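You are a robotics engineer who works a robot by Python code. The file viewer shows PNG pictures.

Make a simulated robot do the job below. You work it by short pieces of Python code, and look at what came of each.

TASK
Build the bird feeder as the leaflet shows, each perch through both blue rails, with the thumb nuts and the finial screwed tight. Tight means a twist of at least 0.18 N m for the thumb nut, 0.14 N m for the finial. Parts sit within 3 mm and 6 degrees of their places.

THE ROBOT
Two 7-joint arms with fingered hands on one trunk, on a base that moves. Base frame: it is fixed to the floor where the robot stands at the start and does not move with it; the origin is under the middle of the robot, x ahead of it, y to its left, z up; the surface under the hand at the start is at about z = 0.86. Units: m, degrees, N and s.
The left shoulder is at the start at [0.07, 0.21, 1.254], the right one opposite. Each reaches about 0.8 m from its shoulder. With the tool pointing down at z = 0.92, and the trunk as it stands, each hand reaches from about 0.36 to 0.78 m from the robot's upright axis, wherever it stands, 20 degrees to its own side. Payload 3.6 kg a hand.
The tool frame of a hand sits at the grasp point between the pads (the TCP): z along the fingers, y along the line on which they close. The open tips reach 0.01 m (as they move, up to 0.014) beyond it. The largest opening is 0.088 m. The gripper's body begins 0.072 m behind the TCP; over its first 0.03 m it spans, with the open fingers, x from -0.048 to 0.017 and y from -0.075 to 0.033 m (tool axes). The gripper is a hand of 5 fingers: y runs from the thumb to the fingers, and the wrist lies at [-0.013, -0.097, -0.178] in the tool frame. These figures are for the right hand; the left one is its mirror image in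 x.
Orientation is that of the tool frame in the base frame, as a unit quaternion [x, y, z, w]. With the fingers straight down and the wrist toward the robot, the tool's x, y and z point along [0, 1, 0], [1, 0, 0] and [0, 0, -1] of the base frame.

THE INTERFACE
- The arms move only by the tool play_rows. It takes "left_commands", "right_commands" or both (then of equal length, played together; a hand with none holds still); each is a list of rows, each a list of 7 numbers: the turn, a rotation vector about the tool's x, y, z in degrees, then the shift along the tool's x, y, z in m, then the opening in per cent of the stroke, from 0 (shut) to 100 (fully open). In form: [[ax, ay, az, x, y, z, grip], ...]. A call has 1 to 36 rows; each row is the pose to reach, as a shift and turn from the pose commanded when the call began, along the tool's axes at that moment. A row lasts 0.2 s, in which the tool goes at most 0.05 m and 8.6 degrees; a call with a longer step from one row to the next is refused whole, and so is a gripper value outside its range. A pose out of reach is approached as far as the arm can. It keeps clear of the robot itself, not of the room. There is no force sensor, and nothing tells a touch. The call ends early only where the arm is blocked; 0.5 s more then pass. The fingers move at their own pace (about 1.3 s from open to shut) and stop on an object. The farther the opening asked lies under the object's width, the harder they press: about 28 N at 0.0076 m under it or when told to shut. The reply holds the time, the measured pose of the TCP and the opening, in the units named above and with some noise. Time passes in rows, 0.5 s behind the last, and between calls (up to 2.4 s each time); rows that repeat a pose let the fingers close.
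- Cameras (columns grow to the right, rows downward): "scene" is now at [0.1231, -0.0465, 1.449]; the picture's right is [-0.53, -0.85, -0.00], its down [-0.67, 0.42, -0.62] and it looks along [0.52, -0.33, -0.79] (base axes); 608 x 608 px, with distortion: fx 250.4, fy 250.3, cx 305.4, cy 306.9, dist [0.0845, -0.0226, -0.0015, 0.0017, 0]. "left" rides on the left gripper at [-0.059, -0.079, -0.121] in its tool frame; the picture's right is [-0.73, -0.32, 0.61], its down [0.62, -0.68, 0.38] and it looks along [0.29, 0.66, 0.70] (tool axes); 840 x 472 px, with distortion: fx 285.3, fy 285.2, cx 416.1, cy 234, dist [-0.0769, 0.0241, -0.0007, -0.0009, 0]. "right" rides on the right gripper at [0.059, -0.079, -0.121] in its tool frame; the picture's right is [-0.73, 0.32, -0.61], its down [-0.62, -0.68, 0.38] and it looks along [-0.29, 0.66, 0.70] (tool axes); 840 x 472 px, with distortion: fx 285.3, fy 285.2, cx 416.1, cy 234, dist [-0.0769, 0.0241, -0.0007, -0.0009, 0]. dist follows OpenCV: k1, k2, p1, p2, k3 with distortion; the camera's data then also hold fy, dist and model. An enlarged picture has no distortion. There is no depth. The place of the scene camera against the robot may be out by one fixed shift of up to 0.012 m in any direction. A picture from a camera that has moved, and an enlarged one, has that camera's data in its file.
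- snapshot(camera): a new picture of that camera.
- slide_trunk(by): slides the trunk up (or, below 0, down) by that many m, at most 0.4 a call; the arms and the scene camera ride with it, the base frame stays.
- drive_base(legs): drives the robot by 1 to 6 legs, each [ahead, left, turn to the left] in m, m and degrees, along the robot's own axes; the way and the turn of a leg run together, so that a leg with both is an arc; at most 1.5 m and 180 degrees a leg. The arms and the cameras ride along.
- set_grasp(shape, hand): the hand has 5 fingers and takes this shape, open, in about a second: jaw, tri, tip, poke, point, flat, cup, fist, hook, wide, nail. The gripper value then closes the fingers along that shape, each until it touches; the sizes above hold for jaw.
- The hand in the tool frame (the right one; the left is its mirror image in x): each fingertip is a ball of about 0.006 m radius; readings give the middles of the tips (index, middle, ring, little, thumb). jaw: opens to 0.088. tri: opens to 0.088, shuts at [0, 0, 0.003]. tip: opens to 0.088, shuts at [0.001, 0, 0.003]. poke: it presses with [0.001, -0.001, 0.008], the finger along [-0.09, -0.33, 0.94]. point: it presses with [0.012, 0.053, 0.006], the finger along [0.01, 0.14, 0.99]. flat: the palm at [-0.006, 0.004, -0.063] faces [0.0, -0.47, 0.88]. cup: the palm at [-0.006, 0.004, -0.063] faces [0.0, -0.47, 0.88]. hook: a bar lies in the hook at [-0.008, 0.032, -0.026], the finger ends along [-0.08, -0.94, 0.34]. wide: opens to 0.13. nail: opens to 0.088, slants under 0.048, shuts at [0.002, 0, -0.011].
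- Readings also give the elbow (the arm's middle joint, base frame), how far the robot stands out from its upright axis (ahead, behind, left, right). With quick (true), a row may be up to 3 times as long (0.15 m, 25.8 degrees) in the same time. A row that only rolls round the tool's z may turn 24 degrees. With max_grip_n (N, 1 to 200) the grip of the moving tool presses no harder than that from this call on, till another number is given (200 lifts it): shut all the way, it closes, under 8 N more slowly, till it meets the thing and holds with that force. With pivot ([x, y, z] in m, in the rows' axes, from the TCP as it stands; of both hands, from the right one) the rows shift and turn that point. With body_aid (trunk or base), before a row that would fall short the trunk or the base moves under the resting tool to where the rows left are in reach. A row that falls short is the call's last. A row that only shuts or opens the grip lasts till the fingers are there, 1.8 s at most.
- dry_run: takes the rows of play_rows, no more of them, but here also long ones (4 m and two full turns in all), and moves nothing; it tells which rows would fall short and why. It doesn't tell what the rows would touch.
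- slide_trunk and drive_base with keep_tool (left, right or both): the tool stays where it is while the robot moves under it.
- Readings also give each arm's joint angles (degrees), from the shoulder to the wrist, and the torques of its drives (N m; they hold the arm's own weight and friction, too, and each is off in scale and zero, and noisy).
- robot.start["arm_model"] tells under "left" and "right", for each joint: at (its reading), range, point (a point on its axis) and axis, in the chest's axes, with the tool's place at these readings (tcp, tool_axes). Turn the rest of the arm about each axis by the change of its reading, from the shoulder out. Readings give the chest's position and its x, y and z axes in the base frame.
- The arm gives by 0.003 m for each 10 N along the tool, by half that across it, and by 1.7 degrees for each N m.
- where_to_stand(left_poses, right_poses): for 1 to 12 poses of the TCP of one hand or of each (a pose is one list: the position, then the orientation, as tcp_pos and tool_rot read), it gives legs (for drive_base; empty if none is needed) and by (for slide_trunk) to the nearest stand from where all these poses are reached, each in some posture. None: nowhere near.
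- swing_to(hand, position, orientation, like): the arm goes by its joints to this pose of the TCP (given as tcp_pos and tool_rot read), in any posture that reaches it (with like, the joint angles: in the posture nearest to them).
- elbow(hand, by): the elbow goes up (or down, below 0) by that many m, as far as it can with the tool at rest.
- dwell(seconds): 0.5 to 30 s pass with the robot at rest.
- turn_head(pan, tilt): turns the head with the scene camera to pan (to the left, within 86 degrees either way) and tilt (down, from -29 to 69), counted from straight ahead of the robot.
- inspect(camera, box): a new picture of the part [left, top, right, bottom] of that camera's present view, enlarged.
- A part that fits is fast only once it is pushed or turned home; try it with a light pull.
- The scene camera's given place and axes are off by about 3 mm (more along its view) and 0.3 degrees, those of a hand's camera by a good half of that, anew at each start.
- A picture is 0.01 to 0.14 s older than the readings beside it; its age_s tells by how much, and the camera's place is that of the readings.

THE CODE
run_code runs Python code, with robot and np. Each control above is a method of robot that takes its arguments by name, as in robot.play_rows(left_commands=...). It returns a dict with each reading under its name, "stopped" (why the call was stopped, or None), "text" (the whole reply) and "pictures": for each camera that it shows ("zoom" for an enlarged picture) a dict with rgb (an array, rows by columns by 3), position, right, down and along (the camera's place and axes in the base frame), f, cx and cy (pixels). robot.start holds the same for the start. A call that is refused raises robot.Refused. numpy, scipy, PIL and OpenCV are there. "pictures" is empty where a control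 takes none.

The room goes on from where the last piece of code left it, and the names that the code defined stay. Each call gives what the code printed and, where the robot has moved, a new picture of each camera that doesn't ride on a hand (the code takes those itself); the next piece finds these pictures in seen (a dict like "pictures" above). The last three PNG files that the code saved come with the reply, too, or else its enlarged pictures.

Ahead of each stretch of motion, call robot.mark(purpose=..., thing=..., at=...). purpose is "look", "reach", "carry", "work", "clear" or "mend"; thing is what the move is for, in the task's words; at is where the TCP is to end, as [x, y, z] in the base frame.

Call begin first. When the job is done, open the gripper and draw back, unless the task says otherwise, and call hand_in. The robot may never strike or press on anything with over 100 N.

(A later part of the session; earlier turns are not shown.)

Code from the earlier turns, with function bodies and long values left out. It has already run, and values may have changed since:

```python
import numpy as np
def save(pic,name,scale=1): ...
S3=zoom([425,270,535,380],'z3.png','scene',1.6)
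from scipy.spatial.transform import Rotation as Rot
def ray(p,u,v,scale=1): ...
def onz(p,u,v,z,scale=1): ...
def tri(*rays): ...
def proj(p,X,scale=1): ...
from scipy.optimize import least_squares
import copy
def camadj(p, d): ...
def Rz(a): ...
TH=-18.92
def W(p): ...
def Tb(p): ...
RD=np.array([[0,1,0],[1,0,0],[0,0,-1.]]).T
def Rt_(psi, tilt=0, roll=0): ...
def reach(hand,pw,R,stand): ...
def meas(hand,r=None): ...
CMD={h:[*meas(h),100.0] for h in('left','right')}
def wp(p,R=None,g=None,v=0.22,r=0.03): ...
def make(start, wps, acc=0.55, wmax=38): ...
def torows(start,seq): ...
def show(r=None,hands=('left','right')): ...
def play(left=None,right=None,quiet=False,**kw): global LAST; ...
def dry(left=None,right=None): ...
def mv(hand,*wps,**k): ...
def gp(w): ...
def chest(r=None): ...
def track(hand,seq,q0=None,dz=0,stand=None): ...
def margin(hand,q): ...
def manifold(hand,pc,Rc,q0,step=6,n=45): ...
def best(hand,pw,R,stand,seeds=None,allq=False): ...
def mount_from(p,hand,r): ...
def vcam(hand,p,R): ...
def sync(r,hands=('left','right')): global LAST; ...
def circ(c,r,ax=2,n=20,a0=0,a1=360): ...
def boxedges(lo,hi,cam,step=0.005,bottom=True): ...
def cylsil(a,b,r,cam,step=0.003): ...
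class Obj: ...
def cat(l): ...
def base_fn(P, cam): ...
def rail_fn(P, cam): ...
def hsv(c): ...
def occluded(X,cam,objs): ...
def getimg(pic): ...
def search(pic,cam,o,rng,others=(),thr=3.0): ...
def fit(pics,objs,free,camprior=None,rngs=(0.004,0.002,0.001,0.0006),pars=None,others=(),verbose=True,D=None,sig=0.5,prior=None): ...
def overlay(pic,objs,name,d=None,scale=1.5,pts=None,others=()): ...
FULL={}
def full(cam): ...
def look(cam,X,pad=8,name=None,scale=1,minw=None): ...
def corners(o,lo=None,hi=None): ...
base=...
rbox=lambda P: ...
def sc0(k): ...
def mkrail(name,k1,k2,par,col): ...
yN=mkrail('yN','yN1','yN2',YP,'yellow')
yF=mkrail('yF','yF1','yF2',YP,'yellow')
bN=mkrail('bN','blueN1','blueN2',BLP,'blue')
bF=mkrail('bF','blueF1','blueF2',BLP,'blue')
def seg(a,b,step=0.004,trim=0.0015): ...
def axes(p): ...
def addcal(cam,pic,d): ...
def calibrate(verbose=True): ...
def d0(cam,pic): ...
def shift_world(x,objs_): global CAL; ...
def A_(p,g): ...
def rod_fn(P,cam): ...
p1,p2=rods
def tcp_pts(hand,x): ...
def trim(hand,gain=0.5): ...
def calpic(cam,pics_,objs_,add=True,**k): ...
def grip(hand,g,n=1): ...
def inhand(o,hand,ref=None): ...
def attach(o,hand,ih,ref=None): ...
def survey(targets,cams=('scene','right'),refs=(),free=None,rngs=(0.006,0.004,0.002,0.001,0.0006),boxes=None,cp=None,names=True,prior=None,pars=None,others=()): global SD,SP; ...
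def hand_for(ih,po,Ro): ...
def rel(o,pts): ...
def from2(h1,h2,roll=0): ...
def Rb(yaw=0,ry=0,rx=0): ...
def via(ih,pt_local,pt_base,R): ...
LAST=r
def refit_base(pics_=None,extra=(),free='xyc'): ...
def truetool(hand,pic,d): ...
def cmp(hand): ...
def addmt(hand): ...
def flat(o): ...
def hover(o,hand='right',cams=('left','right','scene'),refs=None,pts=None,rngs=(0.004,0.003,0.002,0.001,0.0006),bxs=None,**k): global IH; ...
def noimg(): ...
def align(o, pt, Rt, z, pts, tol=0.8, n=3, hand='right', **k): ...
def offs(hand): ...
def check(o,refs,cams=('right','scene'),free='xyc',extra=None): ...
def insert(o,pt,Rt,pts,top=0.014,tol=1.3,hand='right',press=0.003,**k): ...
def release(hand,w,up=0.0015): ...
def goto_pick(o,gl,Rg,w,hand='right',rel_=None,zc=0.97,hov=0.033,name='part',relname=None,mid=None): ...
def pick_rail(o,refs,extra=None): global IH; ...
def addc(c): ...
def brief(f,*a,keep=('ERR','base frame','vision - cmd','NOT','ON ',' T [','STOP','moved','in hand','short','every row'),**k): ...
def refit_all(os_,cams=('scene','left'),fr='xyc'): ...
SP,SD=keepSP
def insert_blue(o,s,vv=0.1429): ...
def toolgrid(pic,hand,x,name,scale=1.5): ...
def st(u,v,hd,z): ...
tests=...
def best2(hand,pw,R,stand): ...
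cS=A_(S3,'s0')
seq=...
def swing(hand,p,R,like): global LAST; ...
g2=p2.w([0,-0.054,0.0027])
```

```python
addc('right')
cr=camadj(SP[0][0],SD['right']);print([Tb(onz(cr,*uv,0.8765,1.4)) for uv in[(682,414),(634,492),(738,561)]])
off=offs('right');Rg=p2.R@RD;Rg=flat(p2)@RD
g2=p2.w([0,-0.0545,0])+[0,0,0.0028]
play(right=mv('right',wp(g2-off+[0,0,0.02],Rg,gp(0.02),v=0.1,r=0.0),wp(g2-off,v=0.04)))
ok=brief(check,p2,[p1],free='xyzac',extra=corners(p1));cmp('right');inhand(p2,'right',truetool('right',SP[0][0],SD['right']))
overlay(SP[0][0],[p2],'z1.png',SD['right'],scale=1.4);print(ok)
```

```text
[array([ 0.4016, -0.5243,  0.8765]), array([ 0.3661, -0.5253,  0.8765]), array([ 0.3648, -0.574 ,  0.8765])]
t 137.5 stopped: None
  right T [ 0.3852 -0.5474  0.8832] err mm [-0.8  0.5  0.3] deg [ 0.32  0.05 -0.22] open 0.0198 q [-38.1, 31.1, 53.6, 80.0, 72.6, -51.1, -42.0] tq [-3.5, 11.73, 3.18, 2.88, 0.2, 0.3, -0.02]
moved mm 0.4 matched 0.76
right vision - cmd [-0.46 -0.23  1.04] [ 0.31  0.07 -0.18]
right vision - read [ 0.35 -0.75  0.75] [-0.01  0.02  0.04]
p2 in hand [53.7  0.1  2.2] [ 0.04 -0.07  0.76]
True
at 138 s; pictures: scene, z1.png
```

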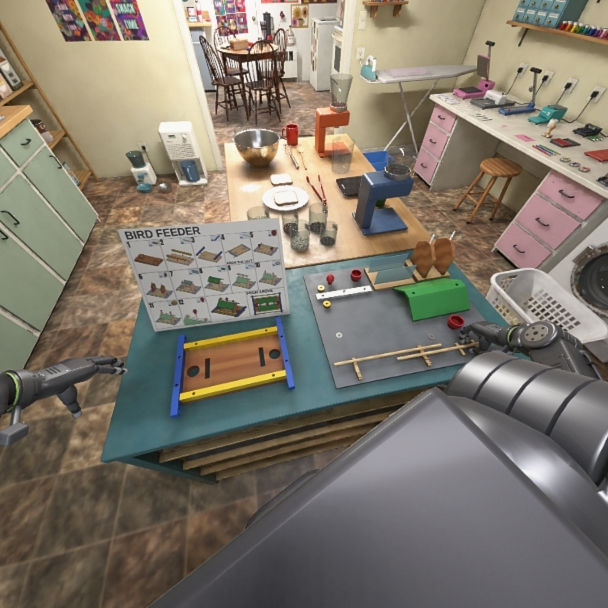

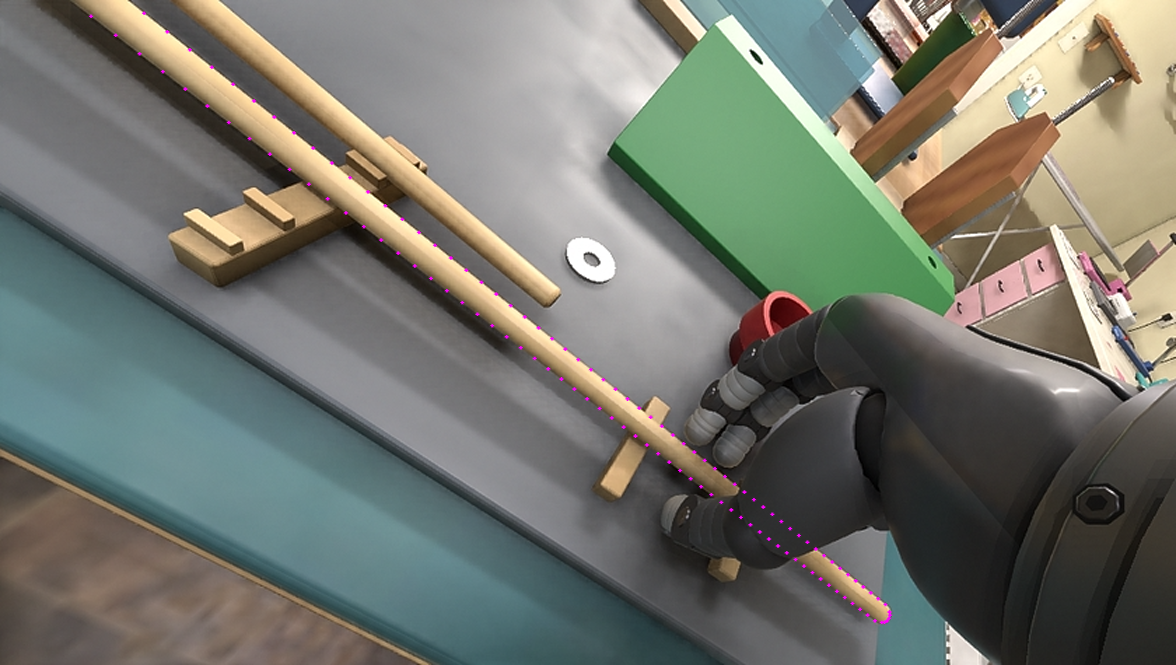

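```python
p0,R0=CMD['right'][:2];p0=p0+[0,0,0.0003]
seq=[(p0,R0,gp(0.01)),(p0,R0,gp(0.0035)),(p0,R0,gp(0.0035))]
r=play(right=seq);print(r['right_fingertips'])
IH=inhand(p2,'right')
robot.mark(purpose='carry',thing='perch',at=base.w([-0.102,0.262,0.013]).tolist())
r=play(right=mv('right',wp(p0+[0,0,0.06],v=0.1)));print(r['right_fingertips'])
attach(p2,'right',IH)
survey([p2],cams=('right','scene'),refs=[p1],free={p2:'xyzac'},boxes={'right':[corners(p2)],'scene':[np.vstack([corners(p1),corners(p2)])]},cp={'scene':(0.0003,0.03),'right':(0.0008,0.1)},rngs=(0.012,0.008,0.004,0.002,0.001,0.0006));IH=inhand(p2,'right')
```

```text
t 139.2 stopped: None
  right T [ 0.3851 -0.5473  0.8832] err mm [-0.9  0.6 -0. ] deg [ 0.32  0.05 -0.22] open 0.0043 q [-38.1, 31.1, 53.6, 80.0, 72.6, -51.1, -42.0] tq [-3.99, 12.36, 3.18, 3.01, 0.18, 0.21, 0.03]
[[0.0069, 0.0063, 0.0018], [-0.0089, -0.0009, -0.0008], [-0.0211, -0.0056, -0.0519], [-0.0301, -0.0068, -0.0565], [0.0013, 0.006, -0.0029]]
p2 in hand [53.5 -0.1  1.1] [-0.14  0.01  1.07]
t 140.6 stopped: None
  right T [ 0.387  -0.5469  0.9449] err mm [1.  1.  1.7] deg [ 0.23  0.12 -0.22] open 0.0036 q [-44.0, 32.2, 59.5, 90.0, 72.0, -56.7, -33.4] tq [-3.95, 12.08, 3.38, 2.7, 0.13, 0.21, 0.1]
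[[0.0066, 0.006, 0.0029], [-0.0071, 0.0071, 0.003], [-0.021, -0.0051, -0.0497], [-0.0302, -0.0066, -0.0538], [-0.0008, -0.0064, 0.0018]]
   right p2 47 / 140 med px 0.70;   right p1 50 / 138 med px 0.20;   scene p2 39 / 138 med px 0.61;   scene p1 126 / 138 med px 0.28;
p2 T[ 0.3965 -0.4972  0.9194] yaw -8.63 ry -2.25 rx -31.07 {}
p1 T[ 0.4065 -0.3148  0.8837] yaw -1.39 ry 0.00 rx 0.01 {}
  cam scene [-1.58 -5.43  7.62] [ 0.01   0.127 -0.057]
  cam right [-4.21 -0.89  1.21] [ 0.035 -0.086  0.03 ]
  sd [0.34 0.56 0.62 4.2  2.76 0.09 0.09 0.1  0.14 0.13 0.16 0.17]
p2 in hand [50.8 10.3 23.8] [ -8.39  -2.25 -31.07]
at 141 s; pictures: scene, z1.png, z2.png
```

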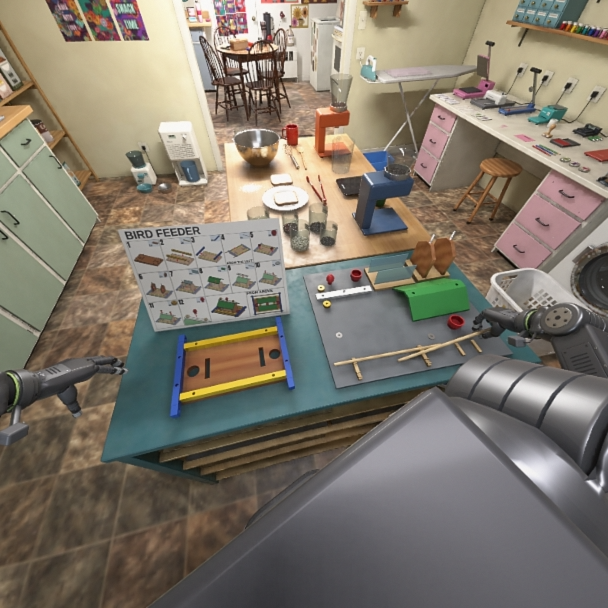

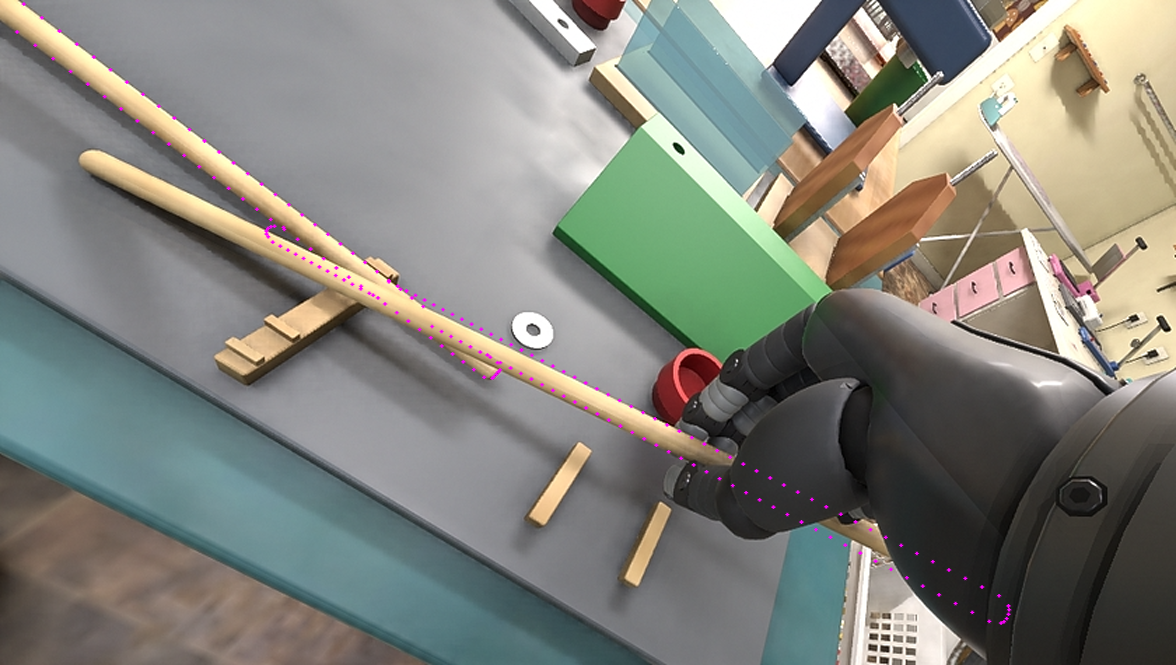

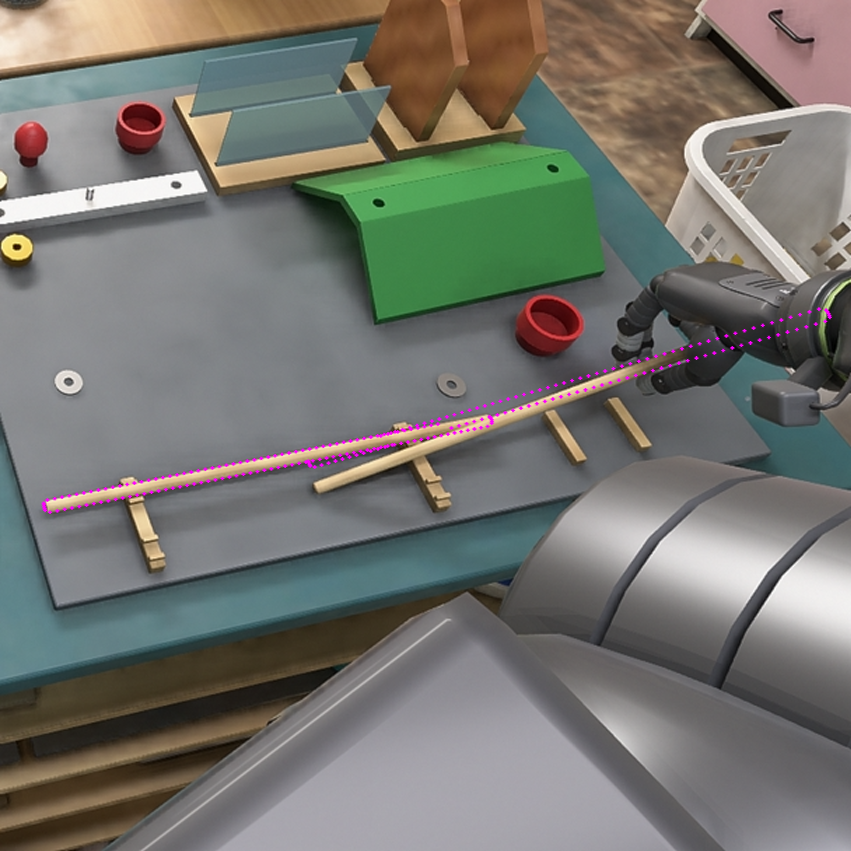

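```python
cr=camadj(SP[0][0],d0('right',SP[0][0]));cs=camadj(SP[1][0],d0('scene',SP[1][0]))
e1,e=tri(ray(cr,86,159,1.4),ray(cs,317,488,1.4));print(Tb(e1),e)
gq=CMD['right'][0]-[0,0,0.002];p2.R=from2(e1,gq);p2.p=e1-p2.R[:,1]*0.16
D=fit(SP,[p2,p1],{p2:'xyzac'},{'scene':(0.0003,0.03),'right':(0.0008,0.1)},D={'scene':d0('scene',SP[1][0]),'right':d0('right',SP[0][0])},rngs=(0.003,0.002,0.001,0.0006))
IH=inhand(p2,'right');print(Tb(p2.w([0,0.16,0])))
z=look('right',tcp_pts('right',[[0.03,0,0],[-0.02,0,0],[0,0.025,0],[0,-0.025,0.01]]),name='z2.png',scale=1.3)
```

```text
[ 0.3854 -0.3391  0.8765] [0.0005 0.0005]
   right p2 48 / 138 med px 0.62;   right p1 35 / 138 med px 0.14;   scene p2 113 / 140 med px 0.13;   scene p1 127 / 138 med px 0.24;
p2 T[ 0.3951 -0.4961  0.9063] yaw 3.52 ry -0.20 rx -10.99 {}
p1 T[ 0.4065 -0.3148  0.8837] yaw -1.39 ry 0.00 rx 0.01 {}
  cam scene [-1.55 -5.47  7.64] [ 0.003  0.122 -0.056]
  cam right [-4.16 -0.27  1.27] [ 0.064 -0.084  0.053]
  sd [0.26 0.24 0.61 3.85 1.65 0.09 0.09 0.1  0.14 0.13 0.16 0.18]
p2 in hand [51.9  8.9 36.9] [  3.76  -0.2  -10.99]
[ 0.3856 -0.3393  0.8758]
at 141 s; pictures: z2.png
```

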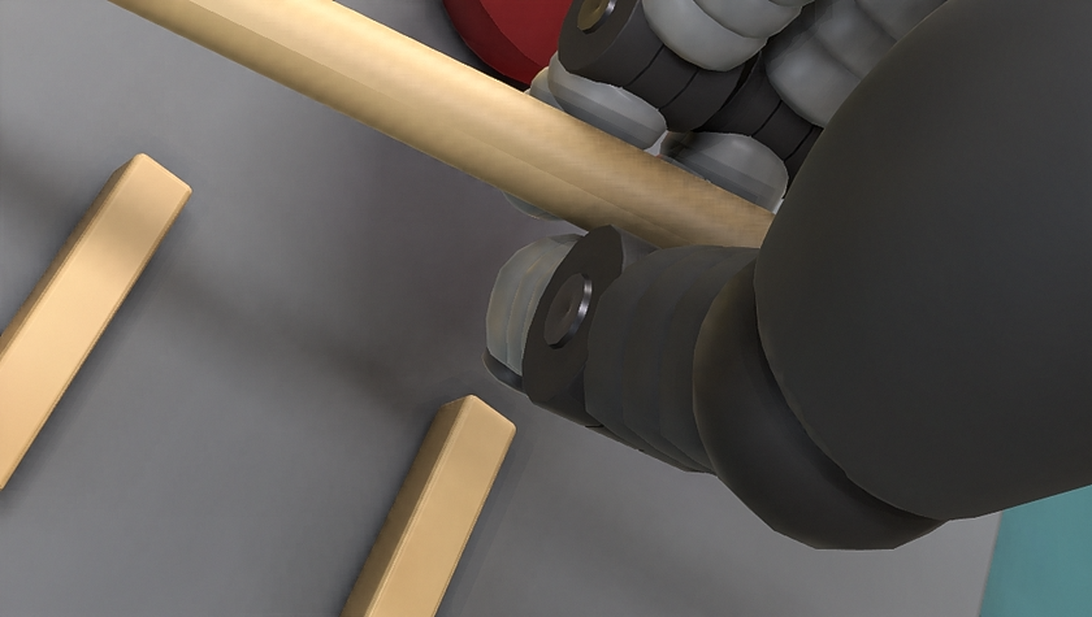

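```python
R0=CMD['right'][1];pl_=p0-[0,0,0.004]
robot.mark(purpose='mend',thing='perch',at=pl_.tolist())
seq=mv('right',wp(pl_+[0,0,0.01],v=0.08,r=0),wp(pl_,v=0.03))
for w_ in(0.007,0.0105,0.014,0.0175): seq+=[(pl_,R0,gp(w_))]
r=play(right=seq);print(r['right_fingertips'])
p2.R=Rz(TH-0.3)@Rot.from_euler('x',1.1,degrees=True).as_matrix();p2.p=W([0.386,-0.4945,0.8825])
survey([p2],cams=('right','scene'),refs=[p1],free={p2:'xyzac'},boxes={'right':[corners(p2)],'scene':[np.vstack([corners(p1),corners(p2)])]},cp={'scene':(0.0003,0.03),'right':(0.0008,0.1)},rngs=(0.005,0.003,0.002,0.001,0.0006),prior={p2:[.005,.005,.001,.4,1,3]})
inhand(p2,'right',cmp('right'));
```

```text
t 143.4 stopped: None
  right T [ 0.3866 -0.5471  0.88  ] err mm [0.6 0.8 0.8] deg [ 0.32  0.05 -0.22] open 0.0198 q [-37.6, 31.0, 53.2, 79.4, 72.5, -50.8, -42.4] tq [-3.29, 11.87, 3.19, 2.69, 0.17, 0.27, 0.01]
[[0.0073, 0.0147, 0.0029], [-0.0071, 0.0149, 0.0037], [-0.0213, -0.0055, -0.0468], [-0.0295, -0.007, -0.0525], [0.0006, -0.0146, 0.002]]
   right p2 92 / 140 med px 0.06;   right p1 48 / 140 med px 0.05;   scene p2 101 / 138 med px 0.17;   scene p1 137 / 138 med px 0.33;
p2 T[ 0.3859 -0.4964  0.8824] yaw 0.68 ry -0.00 rx 0.99 {}
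p1 T[ 0.4065 -0.3148  0.8837] yaw -1.39 ry 0.00 rx 0.01 {}
  cam scene [-1.57 -5.42  7.64] [ 0.009  0.124 -0.056]
  cam right [-2.75  0.42  2.47] [ 0.113 -0.183  0.027]
  sd [0.14 0.4  0.22 1.84 1.11 0.08 0.09 0.1  0.13 0.13 0.15 0.16]
right vision - cmd [0.33 0.21 1.14] [ 0.25  0.03 -0.2 ]
right vision - read [-0.25 -0.58  0.36] [-0.07 -0.02  0.01]
p2 in hand [51.3 -0.9 -1.9] [ 1.12 -0.03  0.74]
at 143 s; pictures: scene, z1.png, z2.png
```

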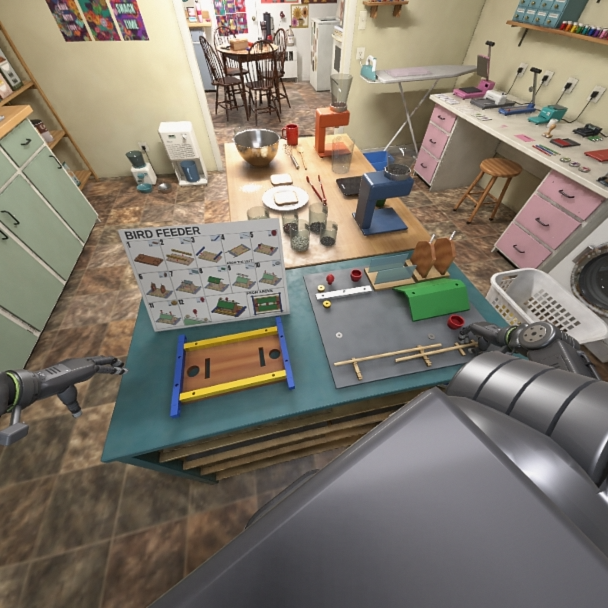

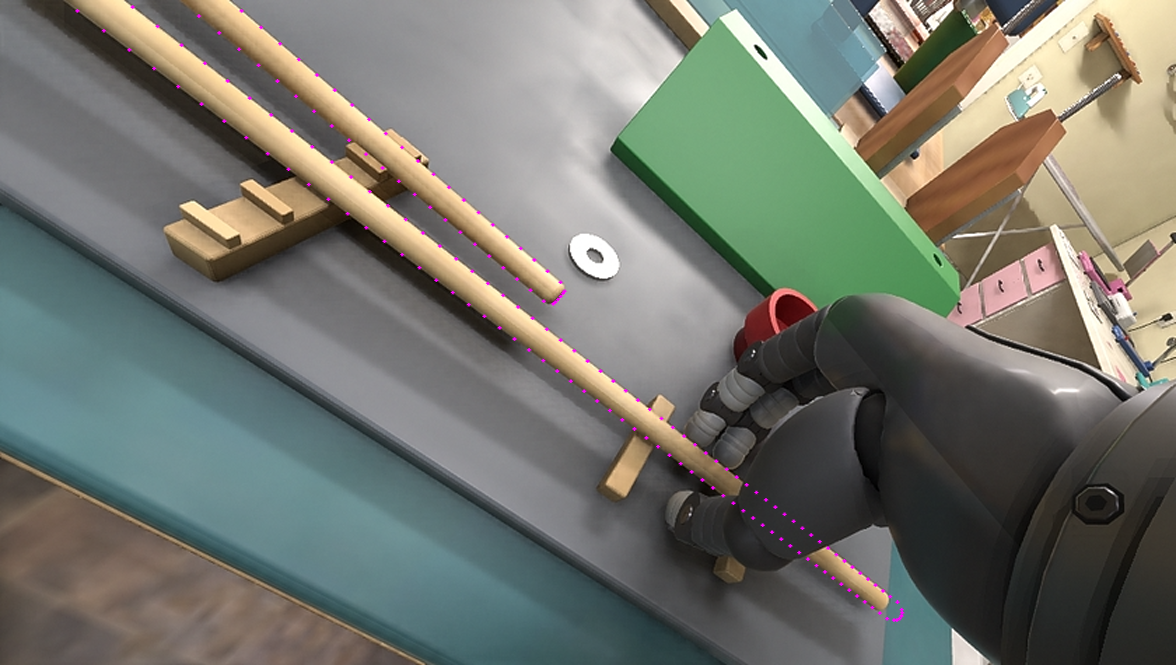

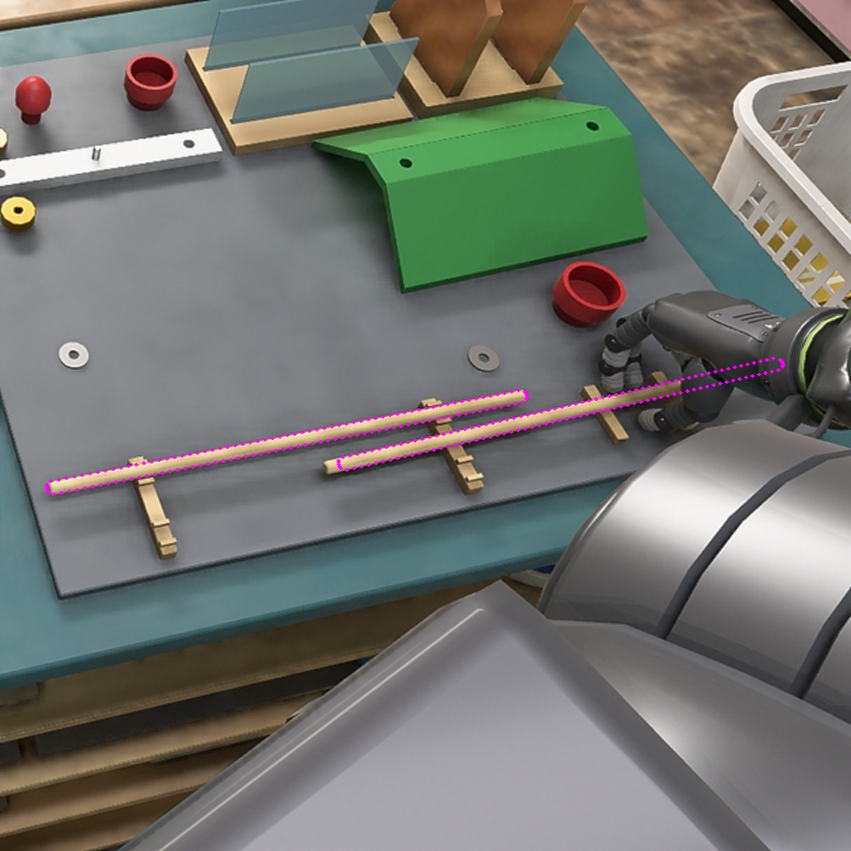

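```python
p2.p=p2.w([0,0.009,0])
fit(SP,[p2],{p2:'y'},D=SD,rngs=(0.003,0.002,0.001),verbose=False)
pt,Rt=truetool('right',SP[0][0],SD['right']);off=offs('right')
s_=(pt-p2.p)@p2.R[:,1];g2=p2.w([0,s_,0])+[0,0,0.0038];print(s_,Tb(g2))
Rg=p2.R@RD
seq=mv('right',wp(g2-off,Rg,gp(0.016),v=0.02),wmax=8)
play(right=seq,quiet=True)
r=play(right=grip('right',0.0,1),max_grip_n=6);print(r['right_fingertips'])
IH=inhand(p2,'right')
r=play(right=mv('right',wp(CMD['right'][0]+[0,0,0.025],v=0.04)));print(r['right_fingertips'])
attach(p2,'right',IH)
survey([p2],cams=('right','scene'),refs=[p1],free={p2:'xyzac'},boxes={'right':[corners(p2)],'scene':[np.vstack([corners(p1),corners(p2)])]},cp={'scene':(0.0003,0.03),'right':(0.0008,0.1)},rngs=(0.008,0.005,0.003,0.002,0.001,0.0006));IH=inhand(p2,'right');inhand(p2,'right',cmp('right'))
z=look('right',tcp_pts('right',[[0.03,0,0],[-0.02,0,0],[0,0.025,0],[0,-0.025,0.01]]),name='z3.png',scale=1.3)
```

```text
-0.06075452162589808 [ 0.3865 -0.5477  0.8854]
t 145.6 stopped: None
  right T [ 0.3878 -0.5471  0.8841] err mm [ 1.6  0.8 -0.1] deg [-0.09  0.06 -0.15] open 0.0049 q [-38.0, 31.5, 53.7, 79.4, 73.9, -51.9, -43.5] tq [-3.39, 12.13, 3.43, 3.07, 0.18, 0.23, 0.05]
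[[0.0079, 0.0069, 0.0031], [-0.0081, 0.0065, 0.003], [-0.0209, -0.006, -0.0492], [-0.0293, -0.0068, -0.0538], [0.0, -0.0105, 0.0016]]
p2 in hand [60.9  0.3  2.7] [ 0.  0. -0.]
t 146.9 stopped: None
  right T [ 0.3864 -0.5458  0.9101] err mm [0.2 2.1 0.9] deg [-0.09  0.06 -0.15] open 0.0041 q [-40.8, 31.8, 56.2, 83.9, 73.7, -54.2, -39.9] tq [-4.92, 12.78, 3.53, 3.12, 0.22, 0.19, 0.04]
[[0.0079, 0.0065, 0.0032], [-0.0059, 0.0054, 0.0038], [-0.0204, -0.0042, -0.0545], [-0.0305, -0.0054, -0.0594], [0.0, -0.0105, 0.0016]]
   right p2 98 / 140 med px 0.70;   right p1 28 / 140 med px 0.12;   scene p2 106 / 138 med px 0.44;   scene p1 109 / 138 med px 0.19;
p2 T[ 0.3846 -0.4836  0.908 ] yaw -0.32 ry -0.00 rx 2.37 {}
p1 T[ 0.4065 -0.3148  0.8837] yaw -1.39 ry 0.00 rx 0.01 {}
  cam scene [-1.53 -5.45  7.66] [-0.001  0.12  -0.046]
  cam right [-3.02 -0.49  2.03] [ 0.085 -0.166 -0.009]
  sd [0.22 0.37 0.4  1.86 1.09 0.08 0.09 0.1  0.14 0.13 0.15 0.18]
p2 in hand [64.3 -0.8  2.3] [-1.   -0.02  1.38]
right vision - cmd [-0.68  0.51  0.62] [-0.2   0.07 -0.04]
right vision - read [-0.88 -1.59 -0.27] [-0.11  0.    0.1 ]
p2 in hand [63.8 -0.2  2.7] [-0.95 -0.08  1.58]
at 147 s; pictures: scene, z1.png, z2.png, z3.png
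```

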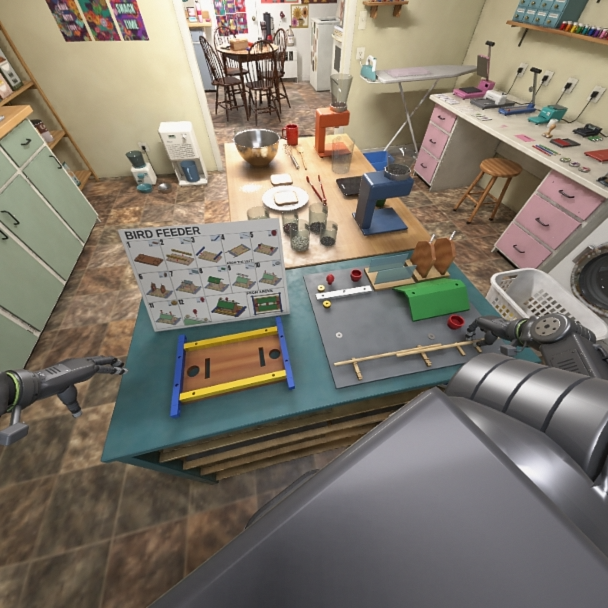

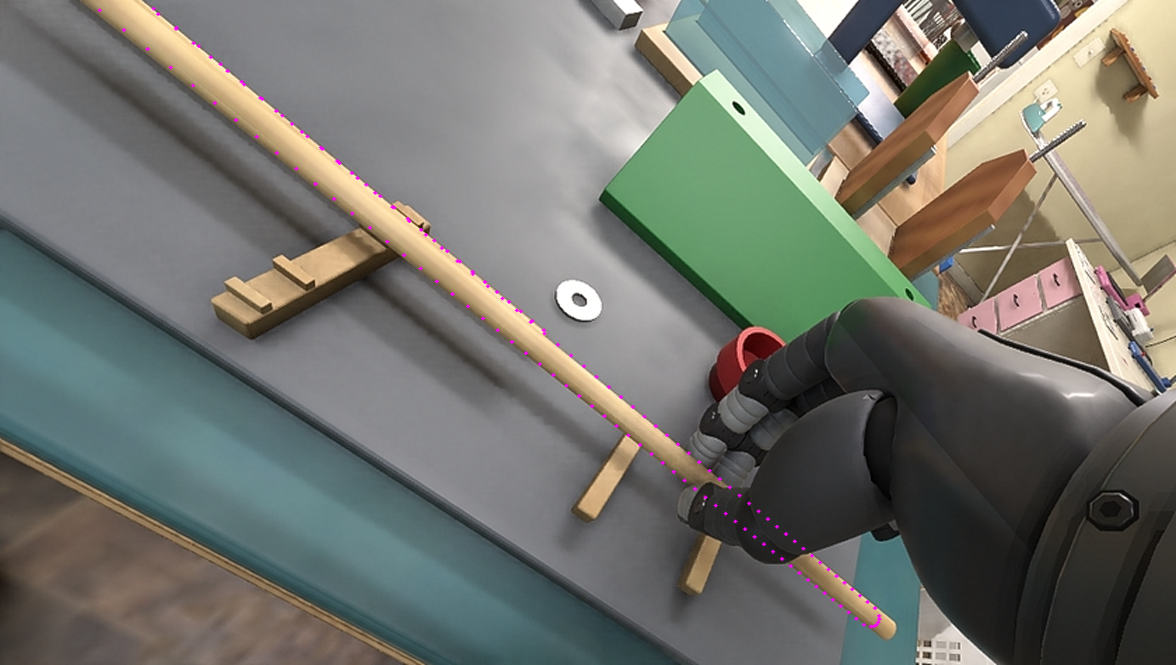

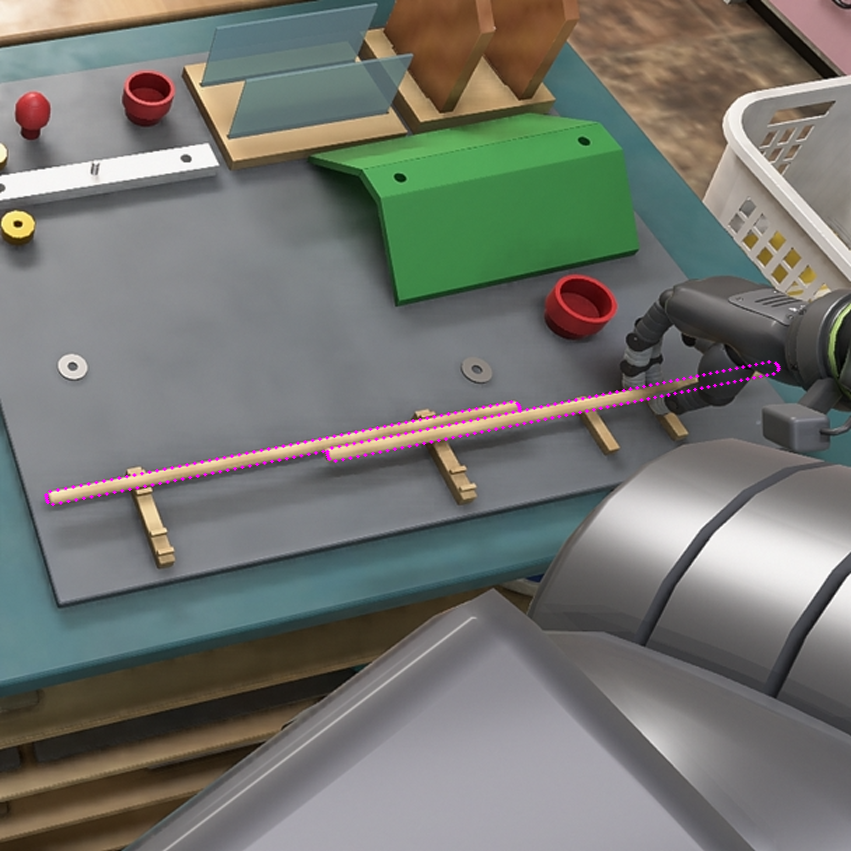

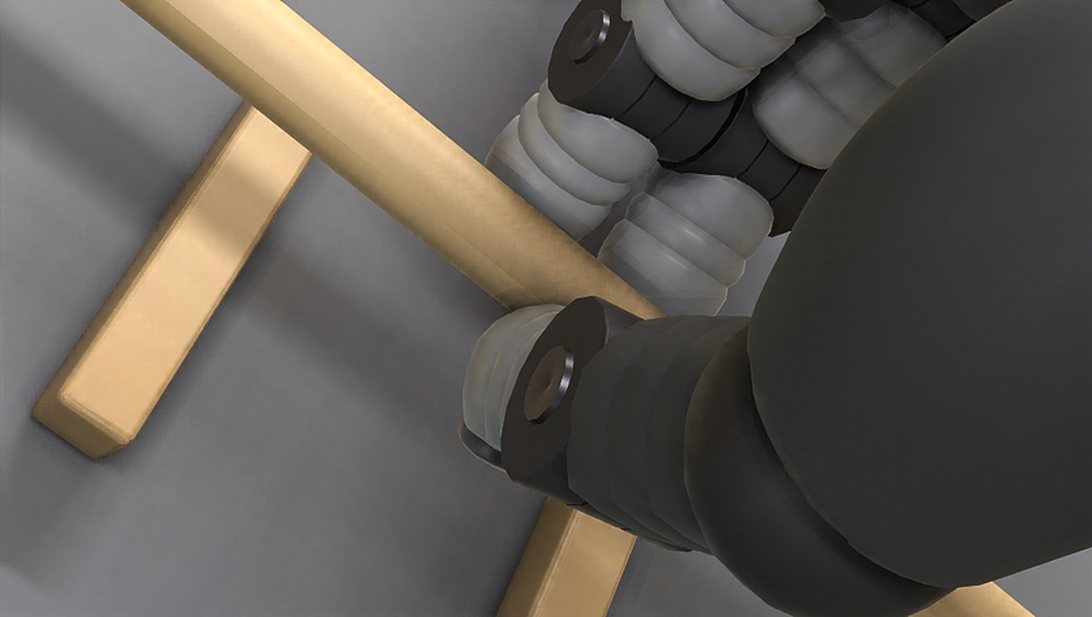

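```python
play(right=mv('right',wp(CMD['right'][0]+W([0.025,0.03,0.045]),v=0.1)),quiet=True)
def drive(du,dv,dh=0,**k):
    global LAST
    x0=np.array(LAST['robot x, y, heading']);c0,Rc0=chest()
    d=Rz(-x0[2])@W([du,dv,0])
    r=robot.drive_base(legs=[[float(d[0]),float(d[1]),float(dh)]],**k);LAST=r;c1,Rc1=chest()
    x1=np.array(r['robot x, y, heading']);print('drove',x0,x1,Tb([*(x1-x0)[:2],0]),r['stopped'],'chest',Tb(c1-c0))
    Rd=Rz(x1[2]-x0[2])
    for h in('left','right'):
        CMD[h][0]=np.r_[x1[:2],0]+Rd@(CMD[h][0]-np.r_[x0[:2],0]);CMD[h][1]=Rd@CMD[h][1]
    show(r);return r
drive(-0.02,0.23)
attach(p2,'right',IH)
asm=[base,yN,yF,bN,bF]
for c in('scene','right','left'): full(c)
save(FULL['left'],'z3.png',1.3)
survey([p2],cams=('right','scene'),refs=asm,free={p2:'xyzac'},boxes={'right':[np.vstack([corners(p2),corners(bF)])],'scene':[corners(p2),np.vstack([corners(bN),corners(bF)])]},cp={'scene':(0.002,0.2),'right':(0.002,0.2)},rngs=(0.008,0.005,0.003,0.002,0.001,0.0006),others=[p1]);IH=inhand(p2,'right');inhand(p2,'right',cmp('right'))
print((Tb((SD['scene']-d0('scene',SP[1][0]))[:3])*1000).round(2),np.degrees((SD['scene']-d0('scene',SP[1][0]))[3:]))
```

```text
drove [-0.0013  0.0015 -0.3   ] [ 0.0539  0.2245 -0.    ] [-0.0201  0.2289  0.    ] None chest [-0.0217  0.2321  0.0014]
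t 150.5 stopped: None
  left T [0.3997 0.5916 0.9994] err mm [ 1.7  0.5 -0.6] deg [-0.16  0.03 -0.53] open 0.0877 q [84.4, 56.5, -110.9, 96.9, 103.2, -30.6, -30.7] tq [11.36, 0.78, 5.88, 0.96, 0.16, 0.48, 0.09]
  right T [ 0.3905 -0.2875  0.9554] err mm [-3.3 -0.6  1.2] deg [-0.03  0.16 -0.29] open 0.004 q [-42.6, 33.3, 57.1, 94.8, 68.7, -57.9, -26.7] tq [-4.18, 11.23, 3.68, 3.1, 0.18, 0.29, -0.05]
   right p2 31 / 138 med px 0.37;   right base 18 / 299 med px 0.34;   right bF 35 / 205 med px 0.15;   scene p2 53 / 138 med px 0.66;   scene base 142 / 296 med px 0.13;   scene yN 181 / 183 med px 0.07;   scene yF 183 / 183 med px 0.08;   scene bN 87 / 87 med px 0.09;   scene bF 170 / 205 med px 0.11;
p2 T[ 0.411  -0.1994  0.9207] yaw -30.16 ry -21.03 rx -66.75 {}
base T[0.4836 0.1134 0.8783] yaw -0.10 ry 0.00 rx 0.00 {}
yN T[0.5566 0.1137 0.8983] yaw -0.13 ry 0.00 rx 0.00 {}
yF T[0.4115 0.1136 0.8983] yaw 0.01 ry 0.00 rx 0.00 {}
bN T[0.4839 0.2559 0.8983] yaw 89.73 ry 0.00 rx 0.00 {}
bF T[ 0.4842 -0.0282  0.8982] yaw 89.82 ry 0.04 rx 0.07 {}
  cam scene [-1.31 -5.09  7.9 ] [ 0.002  0.134 -0.061]
  cam right [-4.7   0.02  1.88] [ 0.096  0.047 -0.055]
  sd [0.41 0.43 0.68 2.32 3.78 0.28 0.34 0.23 0.45 0.41 0.24 0.48]
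p2 in hand [86.6 18.7 35. ] [-30.8  -21.53 -67.65]
right vision - cmd [-5.94  0.16  1.36] [-0.03  0.29 -0.47]
right vision - read [-2.68  0.77  0.17] [ 0.    0.14 -0.18]
p2 in hand [86.5 24.1 36.2] [-30.39 -21.77 -67.48]
[0.18 0.39 0.22] [ 0.0097  0.0174 -0.0056]
at 151 s; pictures: scene, z1.png, z2.png, z3.png
```

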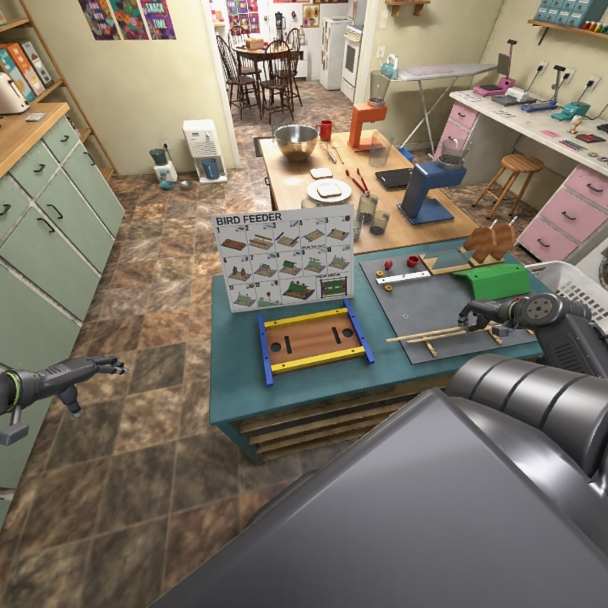

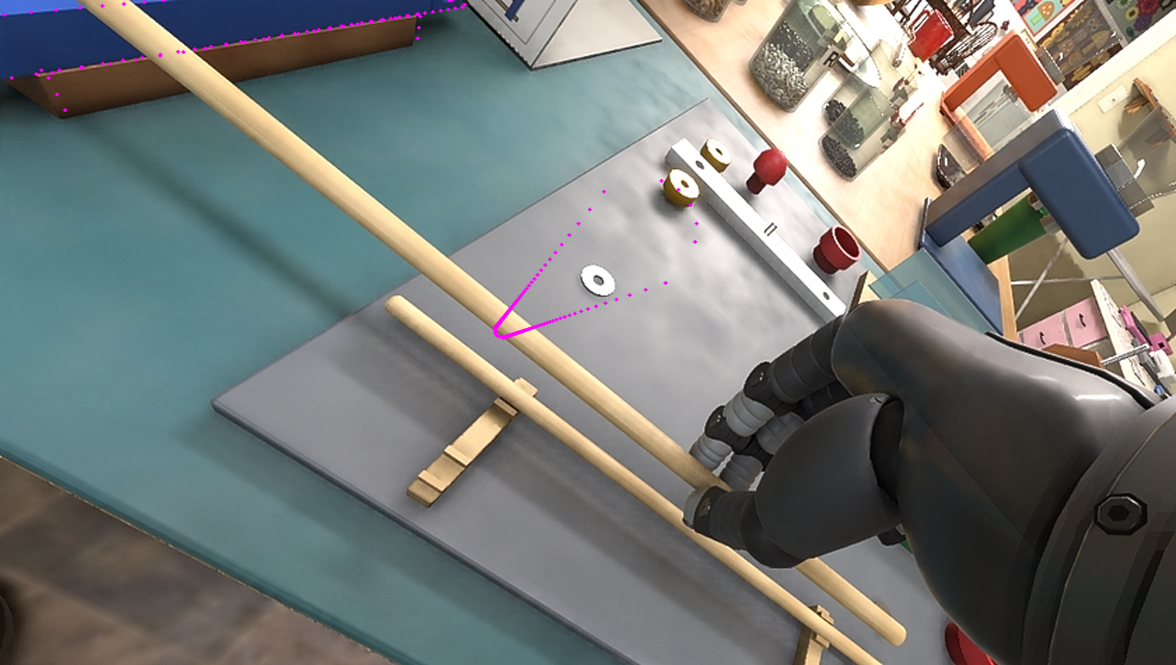

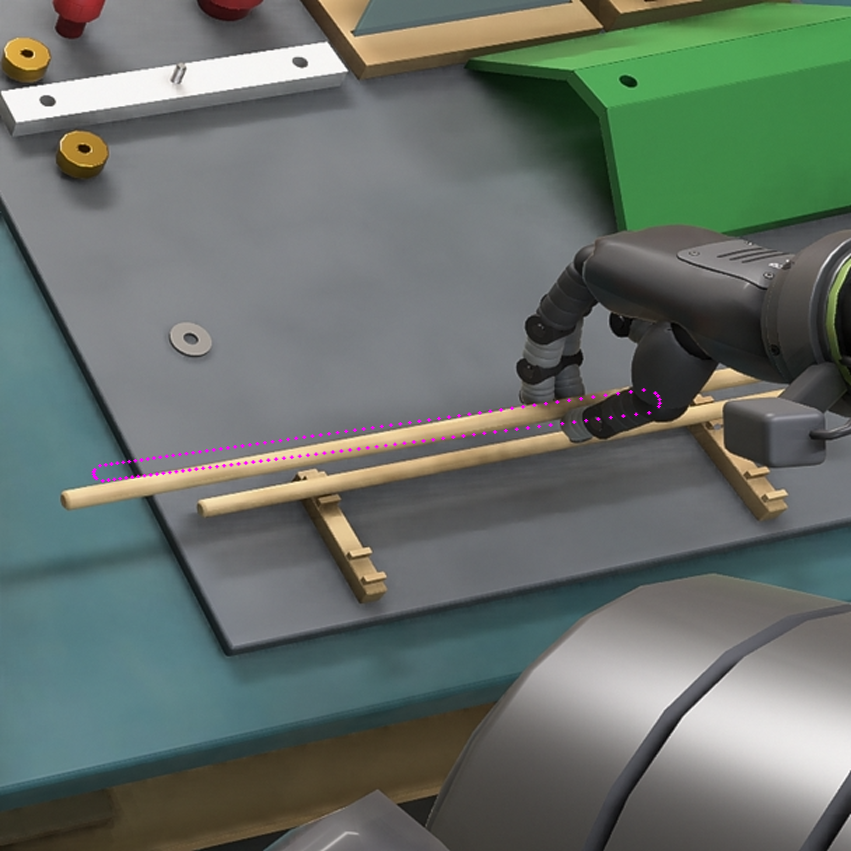

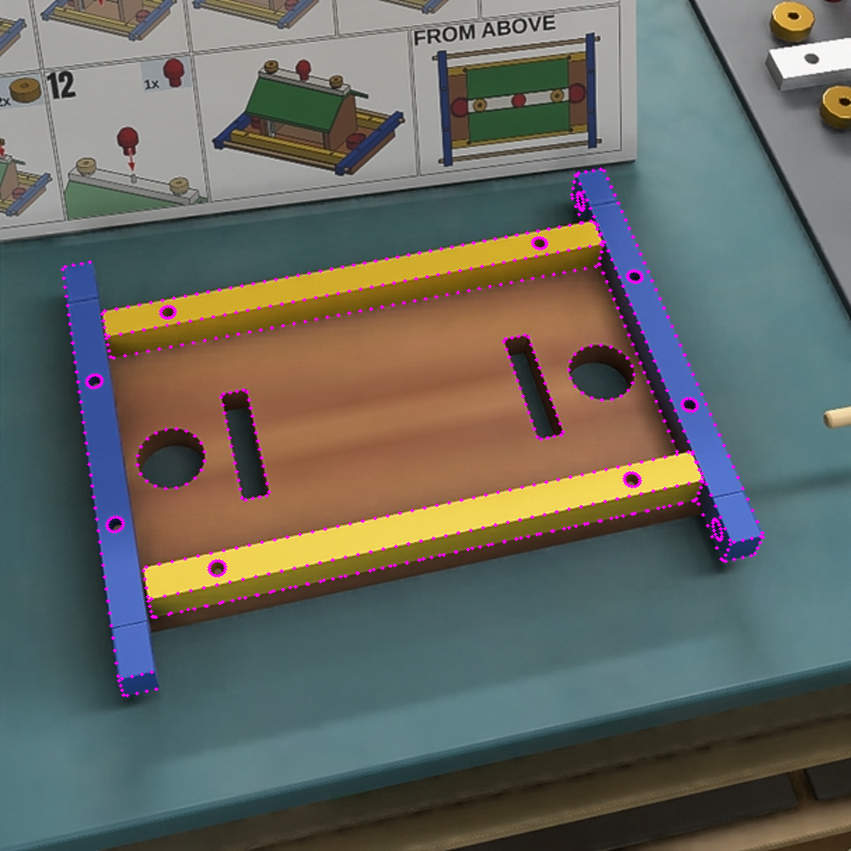

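```python
def resync(hand):
    pic=[p for p,g in SP if g==hand][0];p,R=truetool(hand,pic,SD[hand]);CMD[hand][0]=p;CMD[hand][1]=R
def score(o,others=(),rng=0.0006,pics_=None):
    n=0
    for p,c in (pics_ or SP):
        cam=camadj(p,SD[c]);m=search(p,cam,o,max(rng,0.0006),others,thr=5)
        if m is not None:
            r_=np.abs(((proj(cam,o.w(m['X']))-m['m'])*m['n']).sum(1));n+=np.exp(-(r_/np.maximum(1.0,rng*m['ppm']))**2).sum()
    return n
def refind_rod(o,pivot,yaws,pitches,slides=(0,),others=(),top=4):
    s0=(pivot-o.p)@o.R[:,1];c=[];R0=o.R.copy()
    for a in yaws:
        for b in pitches:
            q=copy.copy(o);q.R=Rz(a)@R0@Rot.from_euler('x',b,degrees=True).as_matrix();q.p=pivot-q.R[:,1]*s0
            c.append((score(q,others,0.0015),a,b,q))
    c.sort(key=lambda t:-t[0]);res_=[]
    for sc_,a,b,q in c[:top]:
        try: fit(SP,[q],{q:'xzac'},D=SD,rngs=(0.002,0.001),verbose=False,others=others,prior={q:[.003,.003,.003,2,2,2]})
        except Exception: continue
        res_.append((score(q,others),q))
    q=max(res_,key=lambda t:t[0])[1];res_=[]
    for s_ in slides:
        q2=copy.copy(q);q2.p=q.p+q.R[:,1]*s_;res_.append((endscore(q2,others),s_,q2))
    q=max(res_,key=lambda t:t[0])[2]
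    fit(SP,[q],{q:'xyzac'},D=SD,rngs=(0.001,0.0006),verbose=False,others=others,prior={q:[.003,.002,.003,2,2,2]})
    o.p,o.R=q.p,q.R;print(o,'score',round(score(o,others)),'ends',round(endscore(o,others),1))
def endscore(o,others=()):
    q=copy.copy(o);q.fn=lambda P,cam:rod_fn(P,cam)[-2:];return score(q,others,0.0008)
resync('right')
CMD['left'][0],CMD['left'][1]=meas('left')
p2.R=CMD['right'][1]@RD.T;pv=CMD['right'][0]+CMD['right'][1]@np.array([0,-0.0005,0.004]);p2.p=pv+p2.R[:,1]*0.061
refind_rod(p2,pv,np.arange(-4,4.1,1),np.arange(-8,3,1.0),np.arange(-0.008,0.0081,0.001))
IH=inhand(p2,'right')
for i in(0,1): overlay(SP[i][0],[p2],f'z{i+1}.png',SD[SP[i][1]],scale=1.3)
```

```text
p2 T[ 0.3928 -0.2328  0.9437] yaw -4.53 ry 0.19 rx -4.55 score 144 ends 9.9
p2 in hand [53.7  5.5 12.7] [-5.04 -0.19 -5.48]
at 151 s; pictures: z1.png, z2.png
```

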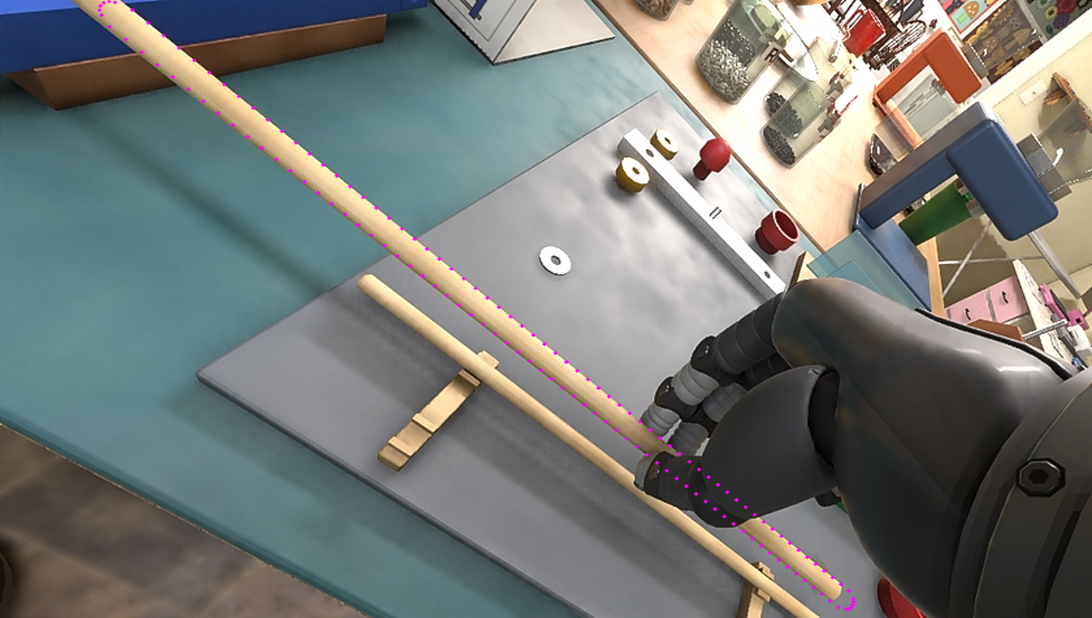

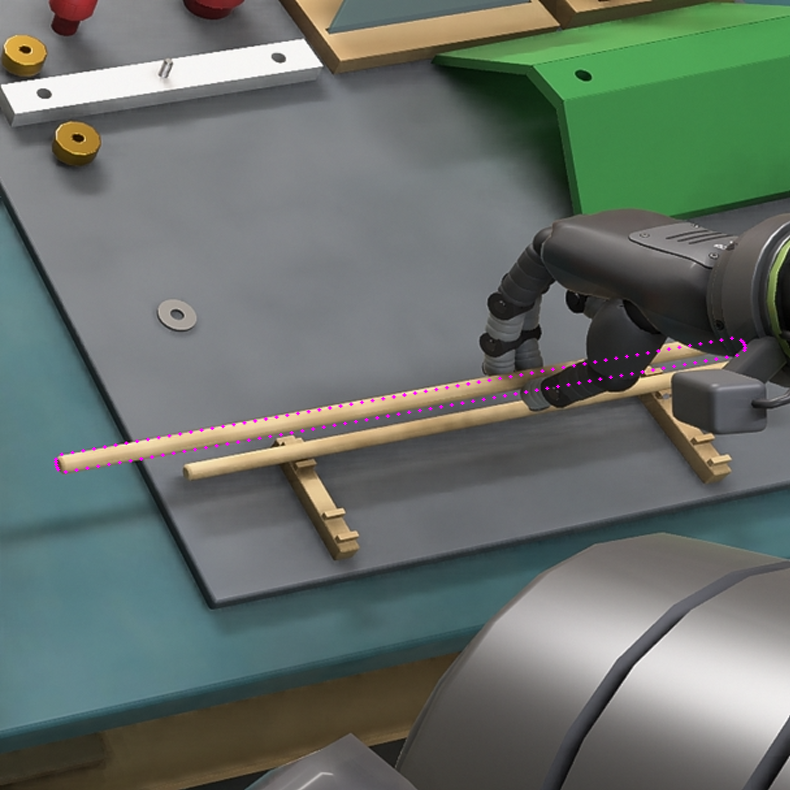

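```python
from scipy.ndimage import label as cclabel
def rod_ends_fit(o,obs,pivot=None,ps=0.001):
    # obs: (picture index, end sign, u, v, scale)
    R0=o.R.copy();p0=o.p.copy()
    def pose(x): return p0+x[:3],Rot.from_rotvec(R0@np.array([x[3],0,x[4]])).as_matrix()@R0
    def rs(x):
        p,R=pose(x);out=[]
        for i,s,u,v,sc_ in obs:
            cam=camadj(SP[i][0],SD[SP[i][1]]);o_,d_=ray(cam,u,v,sc_)
            if s==0: n=np.cross(d_,R[:,1]);out.append((p-o_)@n/np.linalg.norm(n)/0.0003)
            else: out+=list(np.cross(p+s*0.1595*R[:,1]-o_,d_)/0.0004)
        if pivot is not None: out+=list(np.cross(pivot-p,R[:,1])/ps)
        return np.array(out+list(x*10))
    s=least_squares(rs,np.zeros(5),x_scale=0.001);o.p,o.R=pose(s.x);print(o,s.fun.round(1))
rod_ends_fit(p2,[(1,1,59,464,1.3),(0,-1,836,594,1.3),(0,0,100,2,1.3),(0,0,430,277,1.3),(1,0,480,387,1.3)],pv)
fit(SP,[p2],{p2:'xyzac'},D=SD,rngs=(0.001,0.0006),prior={p2:[.0005,.0005,.0005,.3,.3,.3]})
IH=inhand(p2,'right')
for i in(0,1): overlay(SP[i][0],[p2],f'z{i+1}.png',SD[SP[i][1]],scale=1.3)
save(FULL['left'],'z3.png',1.3)
```

```text
p2 T[ 0.3912 -0.2293  0.946 ] yaw -3.29 ry 0.27 rx -2.79 [-1.6 -2.   0.7  1.   0.4 -0.4 -0.9  8.1 -5.8 -2.6  1.  -0.6 -0.   0.   0.   0.3  0.2]
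   right p2 108 / 140 med px 0.23;   scene p2 50 / 138 med px 0.92;   scene p2 7 / 138 med px 0.38;
p2 T[ 0.3912 -0.2295  0.9461] yaw -3.33 ry 0.27 rx -2.76 {}
  sd [0.08 0.12 0.13 1.32 0.86]
p2 in hand [57.   3.9 10.4] [-3.83 -0.09 -3.7 ]
at 151 s; pictures: z1.png, z2.png, z3.png
```

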